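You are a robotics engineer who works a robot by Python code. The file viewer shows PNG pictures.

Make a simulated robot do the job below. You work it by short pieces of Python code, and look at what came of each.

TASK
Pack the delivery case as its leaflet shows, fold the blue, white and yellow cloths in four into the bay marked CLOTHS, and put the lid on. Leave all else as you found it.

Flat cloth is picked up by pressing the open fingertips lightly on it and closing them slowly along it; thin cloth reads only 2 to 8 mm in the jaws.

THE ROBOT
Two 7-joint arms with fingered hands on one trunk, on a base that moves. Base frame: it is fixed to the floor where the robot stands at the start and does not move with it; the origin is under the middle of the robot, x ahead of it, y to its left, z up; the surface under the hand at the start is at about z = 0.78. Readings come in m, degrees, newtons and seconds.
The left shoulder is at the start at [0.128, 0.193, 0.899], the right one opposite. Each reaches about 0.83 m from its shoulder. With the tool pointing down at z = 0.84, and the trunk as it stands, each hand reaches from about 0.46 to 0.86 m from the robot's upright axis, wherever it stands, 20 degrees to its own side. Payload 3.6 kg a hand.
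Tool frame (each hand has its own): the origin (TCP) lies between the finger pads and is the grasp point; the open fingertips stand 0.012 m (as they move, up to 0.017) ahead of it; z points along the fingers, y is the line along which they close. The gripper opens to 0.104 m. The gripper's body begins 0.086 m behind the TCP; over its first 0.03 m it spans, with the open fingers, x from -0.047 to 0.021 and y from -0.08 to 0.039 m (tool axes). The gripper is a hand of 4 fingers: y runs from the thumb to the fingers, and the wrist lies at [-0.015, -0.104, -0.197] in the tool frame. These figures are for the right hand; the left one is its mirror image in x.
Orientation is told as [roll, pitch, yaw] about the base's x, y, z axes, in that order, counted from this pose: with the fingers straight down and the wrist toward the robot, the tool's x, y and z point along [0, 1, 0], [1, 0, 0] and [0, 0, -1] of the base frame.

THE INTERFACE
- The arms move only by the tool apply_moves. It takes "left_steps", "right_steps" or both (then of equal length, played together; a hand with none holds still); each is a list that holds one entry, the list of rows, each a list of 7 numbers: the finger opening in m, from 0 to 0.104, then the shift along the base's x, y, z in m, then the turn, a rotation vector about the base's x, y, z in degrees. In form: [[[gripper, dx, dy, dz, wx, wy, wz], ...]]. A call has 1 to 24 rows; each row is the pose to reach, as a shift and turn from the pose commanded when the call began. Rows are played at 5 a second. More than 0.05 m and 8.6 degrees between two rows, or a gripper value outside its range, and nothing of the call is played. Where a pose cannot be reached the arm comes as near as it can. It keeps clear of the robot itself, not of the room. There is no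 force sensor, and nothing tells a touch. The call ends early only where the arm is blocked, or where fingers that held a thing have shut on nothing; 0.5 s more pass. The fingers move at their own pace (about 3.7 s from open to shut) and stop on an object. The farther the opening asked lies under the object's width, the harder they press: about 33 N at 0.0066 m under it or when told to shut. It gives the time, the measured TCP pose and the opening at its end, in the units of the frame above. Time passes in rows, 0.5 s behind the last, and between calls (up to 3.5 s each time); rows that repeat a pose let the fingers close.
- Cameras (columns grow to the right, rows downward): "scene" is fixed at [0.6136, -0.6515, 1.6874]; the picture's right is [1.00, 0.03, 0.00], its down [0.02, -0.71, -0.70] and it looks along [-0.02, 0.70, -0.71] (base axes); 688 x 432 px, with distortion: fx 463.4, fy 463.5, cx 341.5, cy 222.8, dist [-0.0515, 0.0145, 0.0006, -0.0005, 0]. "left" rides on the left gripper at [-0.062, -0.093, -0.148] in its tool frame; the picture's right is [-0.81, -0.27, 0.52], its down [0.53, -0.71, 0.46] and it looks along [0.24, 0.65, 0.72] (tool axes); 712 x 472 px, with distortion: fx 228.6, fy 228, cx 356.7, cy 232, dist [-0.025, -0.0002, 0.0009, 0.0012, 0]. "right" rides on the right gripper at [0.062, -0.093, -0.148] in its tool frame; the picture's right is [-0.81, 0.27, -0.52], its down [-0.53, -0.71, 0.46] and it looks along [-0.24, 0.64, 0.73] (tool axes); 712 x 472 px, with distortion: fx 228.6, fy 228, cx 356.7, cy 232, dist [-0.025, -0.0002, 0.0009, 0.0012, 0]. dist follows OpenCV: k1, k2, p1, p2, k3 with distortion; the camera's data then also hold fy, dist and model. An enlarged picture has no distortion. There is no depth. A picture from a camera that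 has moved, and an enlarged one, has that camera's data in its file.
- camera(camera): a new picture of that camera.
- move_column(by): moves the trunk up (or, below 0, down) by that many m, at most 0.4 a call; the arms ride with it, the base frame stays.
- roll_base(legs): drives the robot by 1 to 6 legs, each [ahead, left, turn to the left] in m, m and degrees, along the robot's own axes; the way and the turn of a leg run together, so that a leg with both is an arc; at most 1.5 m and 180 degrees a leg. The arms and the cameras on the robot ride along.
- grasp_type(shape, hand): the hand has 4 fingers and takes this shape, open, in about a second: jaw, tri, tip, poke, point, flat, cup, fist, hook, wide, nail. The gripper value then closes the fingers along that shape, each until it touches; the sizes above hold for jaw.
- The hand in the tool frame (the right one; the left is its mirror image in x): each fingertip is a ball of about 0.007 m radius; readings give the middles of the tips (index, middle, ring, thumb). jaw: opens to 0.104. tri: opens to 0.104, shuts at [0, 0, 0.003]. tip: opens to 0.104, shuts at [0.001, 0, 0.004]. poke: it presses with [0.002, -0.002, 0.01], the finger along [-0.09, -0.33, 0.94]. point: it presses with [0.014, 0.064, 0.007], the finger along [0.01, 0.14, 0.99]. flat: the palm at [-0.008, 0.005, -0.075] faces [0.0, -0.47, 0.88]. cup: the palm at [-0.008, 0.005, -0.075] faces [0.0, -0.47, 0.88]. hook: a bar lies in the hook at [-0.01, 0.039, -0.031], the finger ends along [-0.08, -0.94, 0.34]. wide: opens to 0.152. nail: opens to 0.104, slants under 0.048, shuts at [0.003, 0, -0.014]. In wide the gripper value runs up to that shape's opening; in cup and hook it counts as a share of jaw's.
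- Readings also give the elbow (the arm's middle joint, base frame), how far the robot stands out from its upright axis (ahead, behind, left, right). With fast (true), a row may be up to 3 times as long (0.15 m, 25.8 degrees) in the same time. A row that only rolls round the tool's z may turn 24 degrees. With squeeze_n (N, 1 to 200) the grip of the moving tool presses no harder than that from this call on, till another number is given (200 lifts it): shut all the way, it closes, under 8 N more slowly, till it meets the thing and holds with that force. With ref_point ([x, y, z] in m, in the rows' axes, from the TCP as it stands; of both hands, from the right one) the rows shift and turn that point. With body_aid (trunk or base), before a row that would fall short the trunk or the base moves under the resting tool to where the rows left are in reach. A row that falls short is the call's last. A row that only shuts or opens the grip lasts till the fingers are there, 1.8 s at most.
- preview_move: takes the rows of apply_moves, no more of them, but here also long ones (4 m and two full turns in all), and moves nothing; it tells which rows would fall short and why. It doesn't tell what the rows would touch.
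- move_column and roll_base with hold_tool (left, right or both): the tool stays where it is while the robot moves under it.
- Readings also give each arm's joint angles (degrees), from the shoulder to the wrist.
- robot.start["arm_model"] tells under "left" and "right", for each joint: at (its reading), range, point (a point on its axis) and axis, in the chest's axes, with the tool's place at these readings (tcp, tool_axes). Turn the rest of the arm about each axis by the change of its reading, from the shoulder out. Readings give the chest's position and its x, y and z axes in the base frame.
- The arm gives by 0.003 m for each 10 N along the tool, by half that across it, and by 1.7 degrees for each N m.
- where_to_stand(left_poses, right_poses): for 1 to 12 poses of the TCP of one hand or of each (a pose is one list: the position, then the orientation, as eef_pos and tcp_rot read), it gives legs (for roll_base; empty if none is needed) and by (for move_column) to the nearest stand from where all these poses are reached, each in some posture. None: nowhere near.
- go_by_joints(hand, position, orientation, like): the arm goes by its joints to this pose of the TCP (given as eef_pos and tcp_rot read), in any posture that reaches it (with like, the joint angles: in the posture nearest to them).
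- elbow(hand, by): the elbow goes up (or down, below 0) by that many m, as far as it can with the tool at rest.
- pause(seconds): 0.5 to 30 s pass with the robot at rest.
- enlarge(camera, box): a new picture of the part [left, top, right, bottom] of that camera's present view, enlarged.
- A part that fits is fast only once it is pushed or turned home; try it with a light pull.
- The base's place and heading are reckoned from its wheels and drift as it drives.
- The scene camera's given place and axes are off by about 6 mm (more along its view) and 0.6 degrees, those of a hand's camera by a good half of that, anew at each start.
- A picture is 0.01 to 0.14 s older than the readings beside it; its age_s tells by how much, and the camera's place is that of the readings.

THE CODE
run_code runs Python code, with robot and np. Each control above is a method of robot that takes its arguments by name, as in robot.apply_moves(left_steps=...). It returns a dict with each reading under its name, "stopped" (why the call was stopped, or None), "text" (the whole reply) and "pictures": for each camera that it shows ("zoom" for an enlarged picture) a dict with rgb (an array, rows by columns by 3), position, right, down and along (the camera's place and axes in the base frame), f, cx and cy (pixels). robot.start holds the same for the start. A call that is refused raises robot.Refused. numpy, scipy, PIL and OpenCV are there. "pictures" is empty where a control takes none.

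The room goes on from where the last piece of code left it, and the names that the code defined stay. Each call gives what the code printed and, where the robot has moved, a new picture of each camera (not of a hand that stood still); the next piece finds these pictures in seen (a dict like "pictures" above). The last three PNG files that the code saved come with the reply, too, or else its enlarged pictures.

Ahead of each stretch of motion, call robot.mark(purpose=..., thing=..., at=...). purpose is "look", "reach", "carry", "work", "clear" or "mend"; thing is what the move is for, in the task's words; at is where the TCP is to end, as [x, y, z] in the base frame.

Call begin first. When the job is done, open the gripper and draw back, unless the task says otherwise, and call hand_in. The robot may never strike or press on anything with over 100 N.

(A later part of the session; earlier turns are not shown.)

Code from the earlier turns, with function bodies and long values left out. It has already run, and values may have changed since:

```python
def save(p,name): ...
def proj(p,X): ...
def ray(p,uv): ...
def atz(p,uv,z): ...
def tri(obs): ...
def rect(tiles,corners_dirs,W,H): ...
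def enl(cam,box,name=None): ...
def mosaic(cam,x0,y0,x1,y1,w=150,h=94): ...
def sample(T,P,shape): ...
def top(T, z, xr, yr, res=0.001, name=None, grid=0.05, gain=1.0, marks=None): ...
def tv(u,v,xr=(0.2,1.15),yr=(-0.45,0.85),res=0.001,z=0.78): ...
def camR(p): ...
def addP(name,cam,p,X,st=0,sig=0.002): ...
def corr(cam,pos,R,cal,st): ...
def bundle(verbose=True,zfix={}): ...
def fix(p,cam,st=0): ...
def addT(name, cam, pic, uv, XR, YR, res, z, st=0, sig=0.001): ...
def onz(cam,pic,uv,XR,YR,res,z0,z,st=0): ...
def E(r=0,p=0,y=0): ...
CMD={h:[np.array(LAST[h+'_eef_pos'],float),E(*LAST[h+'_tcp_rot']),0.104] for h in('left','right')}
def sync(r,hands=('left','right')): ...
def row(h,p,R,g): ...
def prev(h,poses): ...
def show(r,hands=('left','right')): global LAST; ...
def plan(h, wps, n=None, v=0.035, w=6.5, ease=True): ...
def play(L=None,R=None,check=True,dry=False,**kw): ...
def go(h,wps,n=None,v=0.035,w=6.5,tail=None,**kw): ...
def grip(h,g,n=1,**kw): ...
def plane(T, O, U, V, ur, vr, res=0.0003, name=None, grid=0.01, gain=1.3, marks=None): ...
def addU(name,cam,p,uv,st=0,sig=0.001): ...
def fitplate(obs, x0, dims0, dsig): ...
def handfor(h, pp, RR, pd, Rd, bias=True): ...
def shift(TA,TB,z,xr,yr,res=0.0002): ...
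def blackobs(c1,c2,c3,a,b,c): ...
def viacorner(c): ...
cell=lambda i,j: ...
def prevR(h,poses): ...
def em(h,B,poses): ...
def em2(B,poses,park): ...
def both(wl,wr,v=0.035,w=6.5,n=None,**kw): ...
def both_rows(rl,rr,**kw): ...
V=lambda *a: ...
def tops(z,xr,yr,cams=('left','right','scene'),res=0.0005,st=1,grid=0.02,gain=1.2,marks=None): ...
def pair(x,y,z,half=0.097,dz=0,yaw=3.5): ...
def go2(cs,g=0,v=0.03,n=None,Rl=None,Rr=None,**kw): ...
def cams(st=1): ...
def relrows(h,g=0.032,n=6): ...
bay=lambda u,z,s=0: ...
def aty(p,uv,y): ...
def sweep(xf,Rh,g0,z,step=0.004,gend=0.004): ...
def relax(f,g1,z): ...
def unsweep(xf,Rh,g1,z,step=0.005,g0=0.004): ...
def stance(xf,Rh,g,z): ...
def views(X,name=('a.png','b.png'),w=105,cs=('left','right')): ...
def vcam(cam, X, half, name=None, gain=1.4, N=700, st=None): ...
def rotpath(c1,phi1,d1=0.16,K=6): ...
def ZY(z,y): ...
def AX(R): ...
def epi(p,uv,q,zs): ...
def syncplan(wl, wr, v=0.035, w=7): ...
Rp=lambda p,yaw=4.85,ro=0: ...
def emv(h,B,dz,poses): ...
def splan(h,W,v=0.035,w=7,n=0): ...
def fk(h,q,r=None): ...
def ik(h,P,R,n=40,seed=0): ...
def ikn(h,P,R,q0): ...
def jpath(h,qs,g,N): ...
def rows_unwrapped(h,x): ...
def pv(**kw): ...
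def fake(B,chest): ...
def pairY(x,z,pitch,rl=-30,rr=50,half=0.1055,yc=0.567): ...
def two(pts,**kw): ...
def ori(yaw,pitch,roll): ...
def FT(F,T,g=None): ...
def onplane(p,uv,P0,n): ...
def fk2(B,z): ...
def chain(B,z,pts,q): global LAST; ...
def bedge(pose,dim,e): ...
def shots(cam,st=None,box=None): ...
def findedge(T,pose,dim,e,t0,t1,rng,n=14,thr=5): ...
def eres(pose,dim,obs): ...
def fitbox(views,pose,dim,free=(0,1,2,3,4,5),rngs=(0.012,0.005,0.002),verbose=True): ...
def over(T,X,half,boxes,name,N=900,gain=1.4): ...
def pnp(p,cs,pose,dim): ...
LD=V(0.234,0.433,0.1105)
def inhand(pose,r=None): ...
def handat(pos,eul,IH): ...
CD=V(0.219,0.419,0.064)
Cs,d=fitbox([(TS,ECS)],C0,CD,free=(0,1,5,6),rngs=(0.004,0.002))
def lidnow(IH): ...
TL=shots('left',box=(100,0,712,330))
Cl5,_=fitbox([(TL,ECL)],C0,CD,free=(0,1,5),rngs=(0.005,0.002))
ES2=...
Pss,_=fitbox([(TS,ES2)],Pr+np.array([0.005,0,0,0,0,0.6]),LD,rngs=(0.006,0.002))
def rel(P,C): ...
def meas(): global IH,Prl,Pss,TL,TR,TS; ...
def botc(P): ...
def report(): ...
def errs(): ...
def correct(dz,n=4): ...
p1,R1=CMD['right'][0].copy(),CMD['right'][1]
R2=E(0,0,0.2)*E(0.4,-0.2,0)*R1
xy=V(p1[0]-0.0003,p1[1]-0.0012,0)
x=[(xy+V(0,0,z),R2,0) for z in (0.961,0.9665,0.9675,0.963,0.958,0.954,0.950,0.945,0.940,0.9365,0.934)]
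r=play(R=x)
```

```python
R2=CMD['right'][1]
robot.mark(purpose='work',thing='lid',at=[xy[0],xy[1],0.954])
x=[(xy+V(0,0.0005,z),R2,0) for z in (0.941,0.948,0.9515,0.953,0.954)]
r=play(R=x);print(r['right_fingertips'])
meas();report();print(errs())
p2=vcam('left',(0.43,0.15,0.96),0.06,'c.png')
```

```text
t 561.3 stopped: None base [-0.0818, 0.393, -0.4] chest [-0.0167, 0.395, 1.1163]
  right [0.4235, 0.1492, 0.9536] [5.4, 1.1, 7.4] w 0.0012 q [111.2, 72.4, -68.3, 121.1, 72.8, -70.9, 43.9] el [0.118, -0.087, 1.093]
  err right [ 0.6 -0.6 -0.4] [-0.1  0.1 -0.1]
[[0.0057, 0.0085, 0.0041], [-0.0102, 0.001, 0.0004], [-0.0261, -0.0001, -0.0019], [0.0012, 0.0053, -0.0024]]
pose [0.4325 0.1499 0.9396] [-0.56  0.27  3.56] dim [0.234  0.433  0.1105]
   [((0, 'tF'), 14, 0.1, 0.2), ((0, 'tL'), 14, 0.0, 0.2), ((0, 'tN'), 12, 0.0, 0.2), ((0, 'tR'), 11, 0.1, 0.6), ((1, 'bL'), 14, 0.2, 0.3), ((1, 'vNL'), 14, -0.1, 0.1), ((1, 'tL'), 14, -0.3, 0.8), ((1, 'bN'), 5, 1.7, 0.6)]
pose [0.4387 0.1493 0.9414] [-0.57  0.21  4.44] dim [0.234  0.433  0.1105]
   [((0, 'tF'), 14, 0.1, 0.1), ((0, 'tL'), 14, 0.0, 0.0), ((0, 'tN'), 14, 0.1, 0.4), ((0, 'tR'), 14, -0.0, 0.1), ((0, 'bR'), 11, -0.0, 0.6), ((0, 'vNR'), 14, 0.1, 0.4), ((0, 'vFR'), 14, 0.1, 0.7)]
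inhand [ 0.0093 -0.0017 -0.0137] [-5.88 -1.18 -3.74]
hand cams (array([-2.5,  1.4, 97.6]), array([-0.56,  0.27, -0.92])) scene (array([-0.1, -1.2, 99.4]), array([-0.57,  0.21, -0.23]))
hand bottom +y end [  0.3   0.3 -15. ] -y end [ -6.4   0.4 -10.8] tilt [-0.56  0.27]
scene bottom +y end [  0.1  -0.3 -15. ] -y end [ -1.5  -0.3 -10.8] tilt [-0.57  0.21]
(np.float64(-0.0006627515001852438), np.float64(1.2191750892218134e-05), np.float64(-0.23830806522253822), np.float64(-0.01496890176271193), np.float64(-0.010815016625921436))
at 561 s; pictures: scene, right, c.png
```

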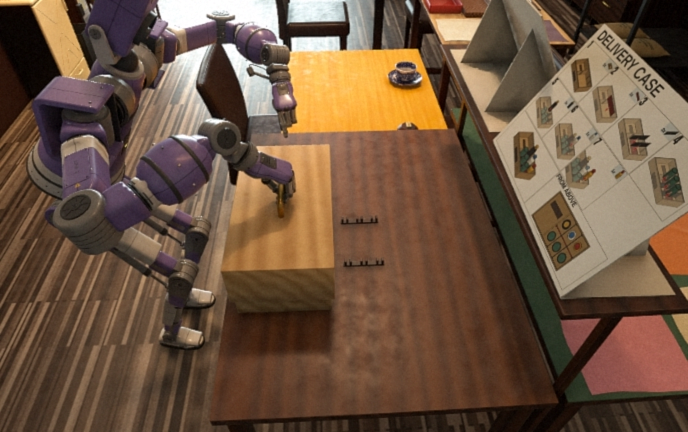

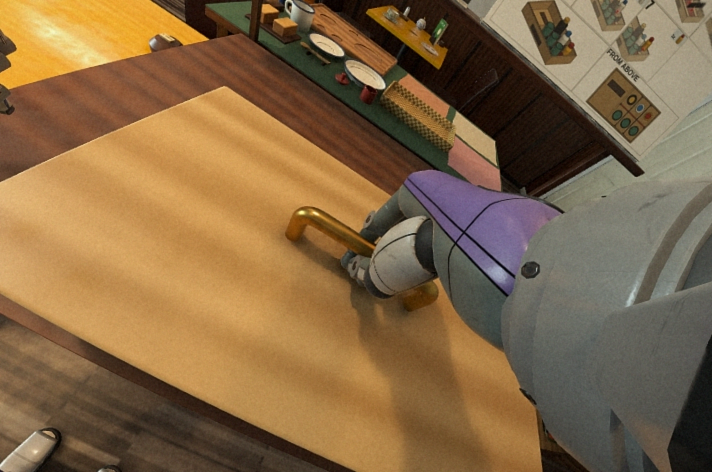

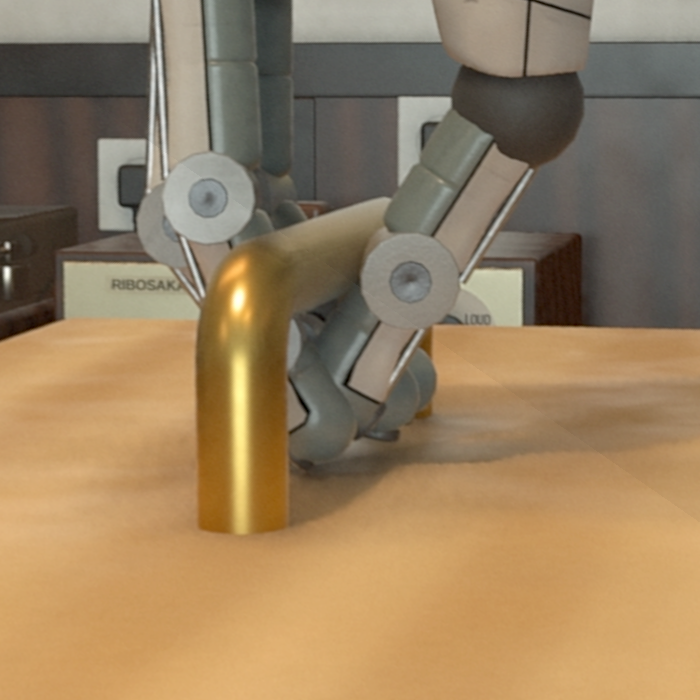

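```python
robot.mark(purpose='work',thing='lid',at=[xy[0],xy[1],0.937])
b=xy+V(0.0003,0.0003,0)
r=play(R=[(b+V(0,0,z),R2,0) for z in (0.949,0.942,0.9365)])
robot.mark(purpose='clear',thing='lid',at=[b[0]+0.008,b[1],0.958])
x=[(b+V(0,0,0.943),R2,0),(b+V(0,0,0.949),R2,0.05),(b+V(0,0,0.950),R2,0.05),(b+V(0.0005,0,0.952),R2,0.05),(b+V(0.002,0,0.954),R2,0.05),(b+V(0.004,0,0.956),R2,0.05),(b+V(0.007,0,0.958),R2,0.05)]
r=play(R=x);print(r['right_fingertips'])
Pseat=np.array([0.4333,0.1506,0.9374,0,0.2,3.8]);IH=inhand(Pseat)
meas();report();print(errs())
p2=vcam('left',(0.43,0.15,0.96),0.06,'c.png')
```

```text
t 562.2 stopped: None base [-0.0819, 0.3929, -0.4] chest [-0.0185, 0.3955, 1.1166]
  right [0.4256, 0.1495, 0.9502] [5.4, -0.4, 7.4] w 0.0012 q [109.9, 72.8, -68.2, 121.5, 70.9, -68.9, 44.4] el [0.115, -0.088, 1.091]
  err right [ 2.4 -0.1 13.7] [ 0.1 -1.4 -0.1]
t 564.1 stopped: None base [-0.0818, 0.393, -0.4] chest [-0.0169, 0.3951, 1.1157]
  right [0.4309, 0.1498, 0.9578] [5.3, 1.0, 7.4] w 0.0488 q [113.9, 71.4, -70.4, 119.4, 73.4, -70.9, 43.5] el [0.123, -0.085, 1.096]
  err right [ 0.7  0.2 -0.2] [-0.2 -0.  -0.1]
[[0.0068, 0.0318, 0.0048], [-0.011, 0.0308, 0.0042], [-0.0272, 0.032, -0.0007], [-0.0005, -0.0335, 0.0025]]
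pose [0.4338 0.1502 0.9375] [-0.01  0.28  3.56] dim [0.234  0.433  0.1105]
   [((0, 'tF'), 14, 0.1, 0.2), ((0, 'tL'), 14, -0.0, 0.2), ((0, 'tN'), 12, 0.0, 0.2), ((0, 'tR'), 5, -0.1, 0.5), ((1, 'bL'), 14, 0.2, 0.3), ((1, 'vNL'), 14, -0.1, 0.1), ((1, 'tL'), 13, -0.4, 0.7), ((1, 'bN'), 8, 1.6, 0.6)]
pose [0.4397 0.1497 0.9394] [-0.05  0.21  4.41] dim [0.234  0.433  0.1105]
   [((0, 'tF'), 14, 0.0, 0.1), ((0, 'tL'), 14, 0.0, 0.0), ((0, 'tN'), 13, 0.1, 0.3), ((0, 'tR'), 14, -0.0, 0.1), ((0, 'bR'), 14, 0.1, 0.5), ((0, 'vNR'), 14, 0.1, 0.1), ((0, 'vFR'), 14, 0.1, 0.6)]
inhand [ 0.0032 -0.0019 -0.0201] [-5.23 -1.07 -3.75]
hand cams (array([-1.3,  1.6, 95.5]), array([-0.01,  0.28, -0.92])) scene (array([ 1. , -0.9, 97.4]), array([-0.05,  0.21, -0.25]))
hand bottom +y end [  1.6   1.6 -15. ] -y end [ -5.2   1.6 -15. ] tilt [-0.01  0.28]
scene bottom +y end [  1.3   1.1 -15.2] -y end [ -0.6   1.2 -14.8] tilt [-0.05  0.21]
(np.float64(0.00041462282738373755), np.float64(0.0013584117854407718), np.float64(-0.27678917354416077), np.float64(-0.015081923651568132), np.float64(-0.014813339210930754))
at 564 s; pictures: scene, right, c.png
```

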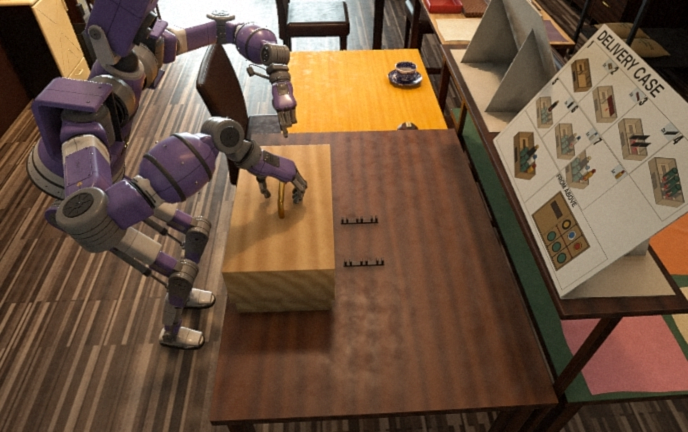

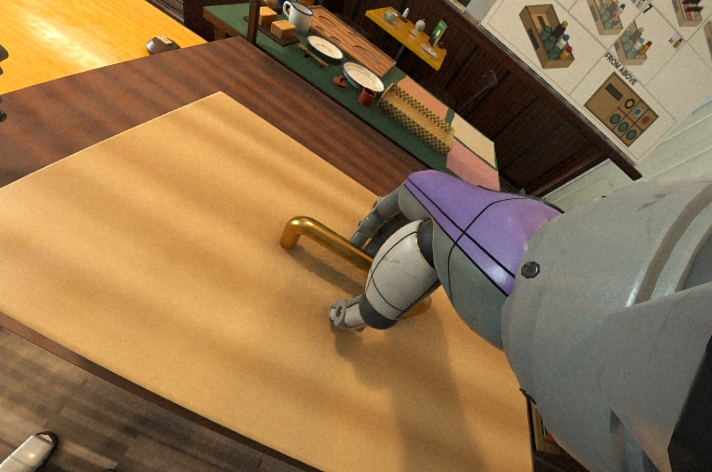

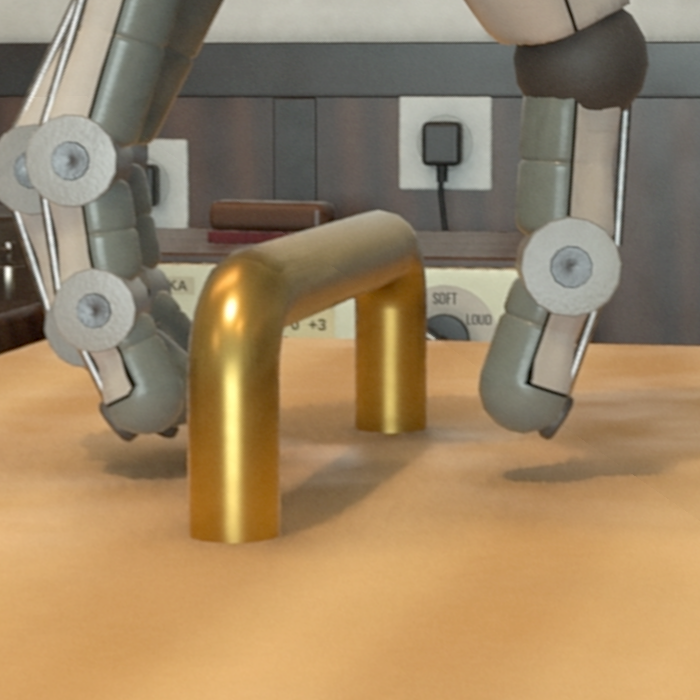

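```python
robot.mark(purpose='clear',thing='lid',at=[0.42,0.10,1.11])
pR=CMD['right'][0]
R_=splan('right',[(pR+V(0.001,0,0.05),R2,0.08),(V(0.42,0.10,1.11),ori(5,0,6),0.08)],v=0.035)
L_=splan('left',[(V(0.40,0.535,0.99),ori(-72,-10,0),0.08)],v=0.035,n=len(R_))
r=play(L=L_,R=R_)
TS=shots('scene',box=(200,110,400,330))
Pf,_=fitbox([(TS,ES2)],Pss,LD,rngs=(0.004,0.002))
Cf,_=fitbox([(TS,{'bR':(0.05,0.95),'vNR':(0.6,0.95),'vFR':(0.6,0.95)})],Cs,CD,free=(0,1),rngs=(0.003,0.002));print(Cs)
vcam('scene',(0.55,0.15,0.85),0.38,'a.png',N=1000);vcam('left',(0.42,0.3,0.87),0.17,'b.png');
```

```text
t 566.6 stopped: None base [-0.0818, 0.393, -0.4] chest [-0.017, 0.3952, 1.1165]
  left [0.3996, 0.5352, 0.99] [-0.1, -9.9, -71.9] w 0.0807 q [115.1, 64.4, -69.7, 111.9, 112.5, -61.3, -27.2] el [0.162, 0.856, 1.096]
  right [0.4215, 0.1007, 1.1097] [6.0, 0.3, 5.2] w 0.0796 q [130.2, 69.3, -60.9, 106.4, 87.9, -90.3, 33.7] el [0.129, -0.081, 1.138]
  err left [-0.4  0.2  0. ] [0.1 0.1 0.1]
  err right [ 1.5  0.7 -0.3] [-0.   0.3  0.2]
pose [0.4397 0.1498 0.9392] [-0.02  0.17  4.41] dim [0.234  0.433  0.1105]
   [((0, 'tF'), 14, 0.0, 0.1), ((0, 'tL'), 14, -0.0, 0.0), ((0, 'tN'), 12, -0.1, 0.2), ((0, 'tR'), 14, -0.0, 0.2), ((0, 'bR'), 14, 0.1, 0.5), ((0, 'vNR'), 14, 0.0, 0.2), ((0, 'vFR'), 14, 0.1, 0.6)]
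pose [0.4389 0.1505 0.842 ] [0.   0.   4.67] dim [0.219 0.419 0.064]
   [((0, 'bR'), 14, 0.1, 0.1), ((0, 'vNR'), 14, -0.5, 0.1), ((0, 'vFR'), 14, 0.4, 0.3)]
[0.43862236 0.15052985 0.842      0.         0.         4.66847474]
at 567 s; pictures: scene, right, left, a.png, b.png
```

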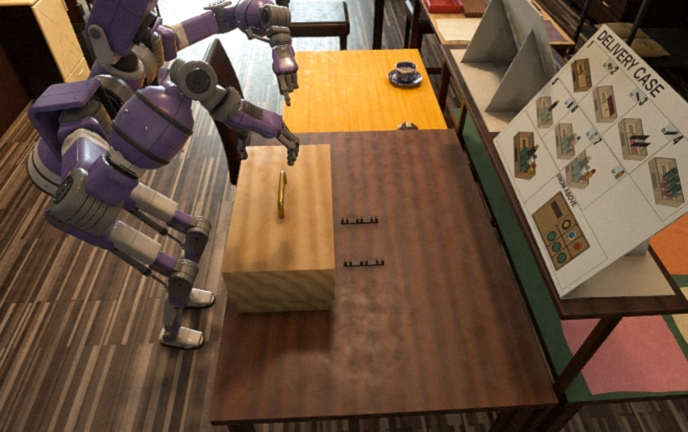

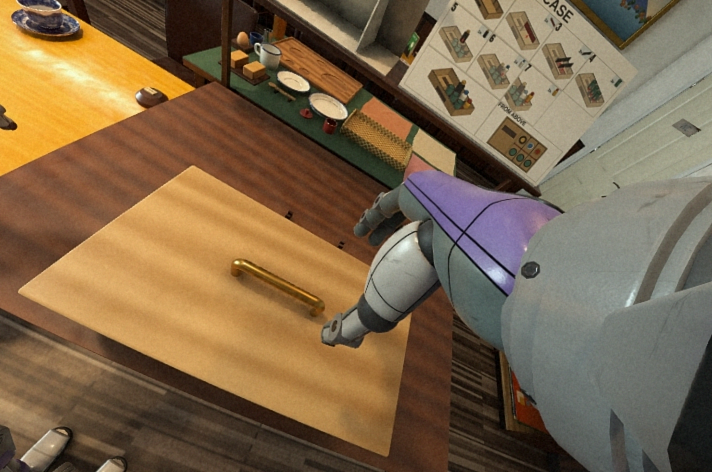

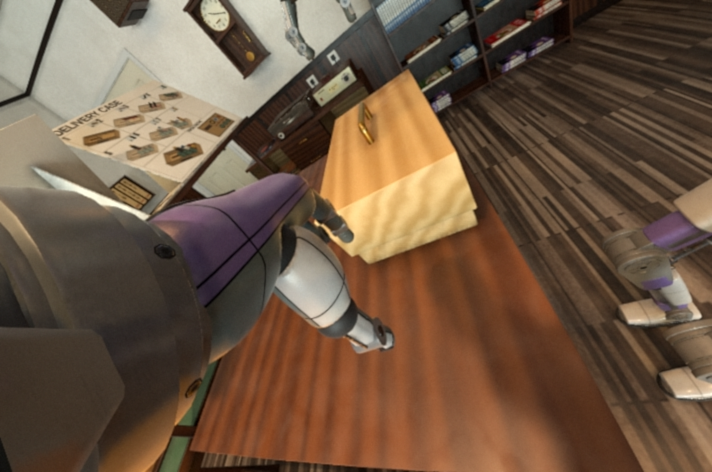

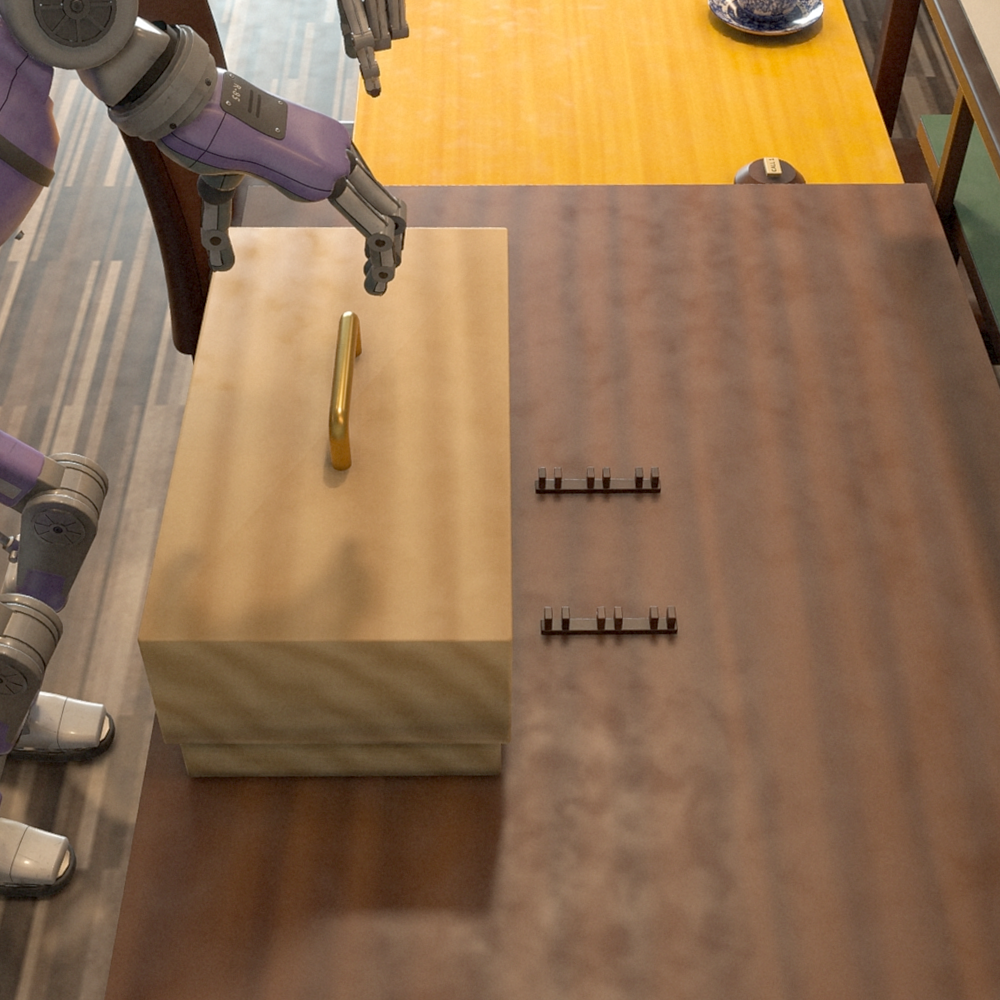

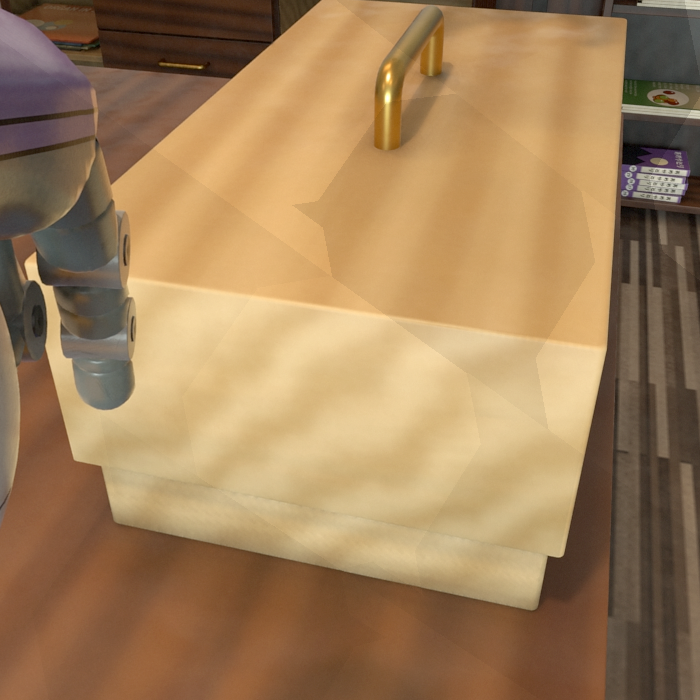

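Request:
hand_in()

```text
Handed in.
```

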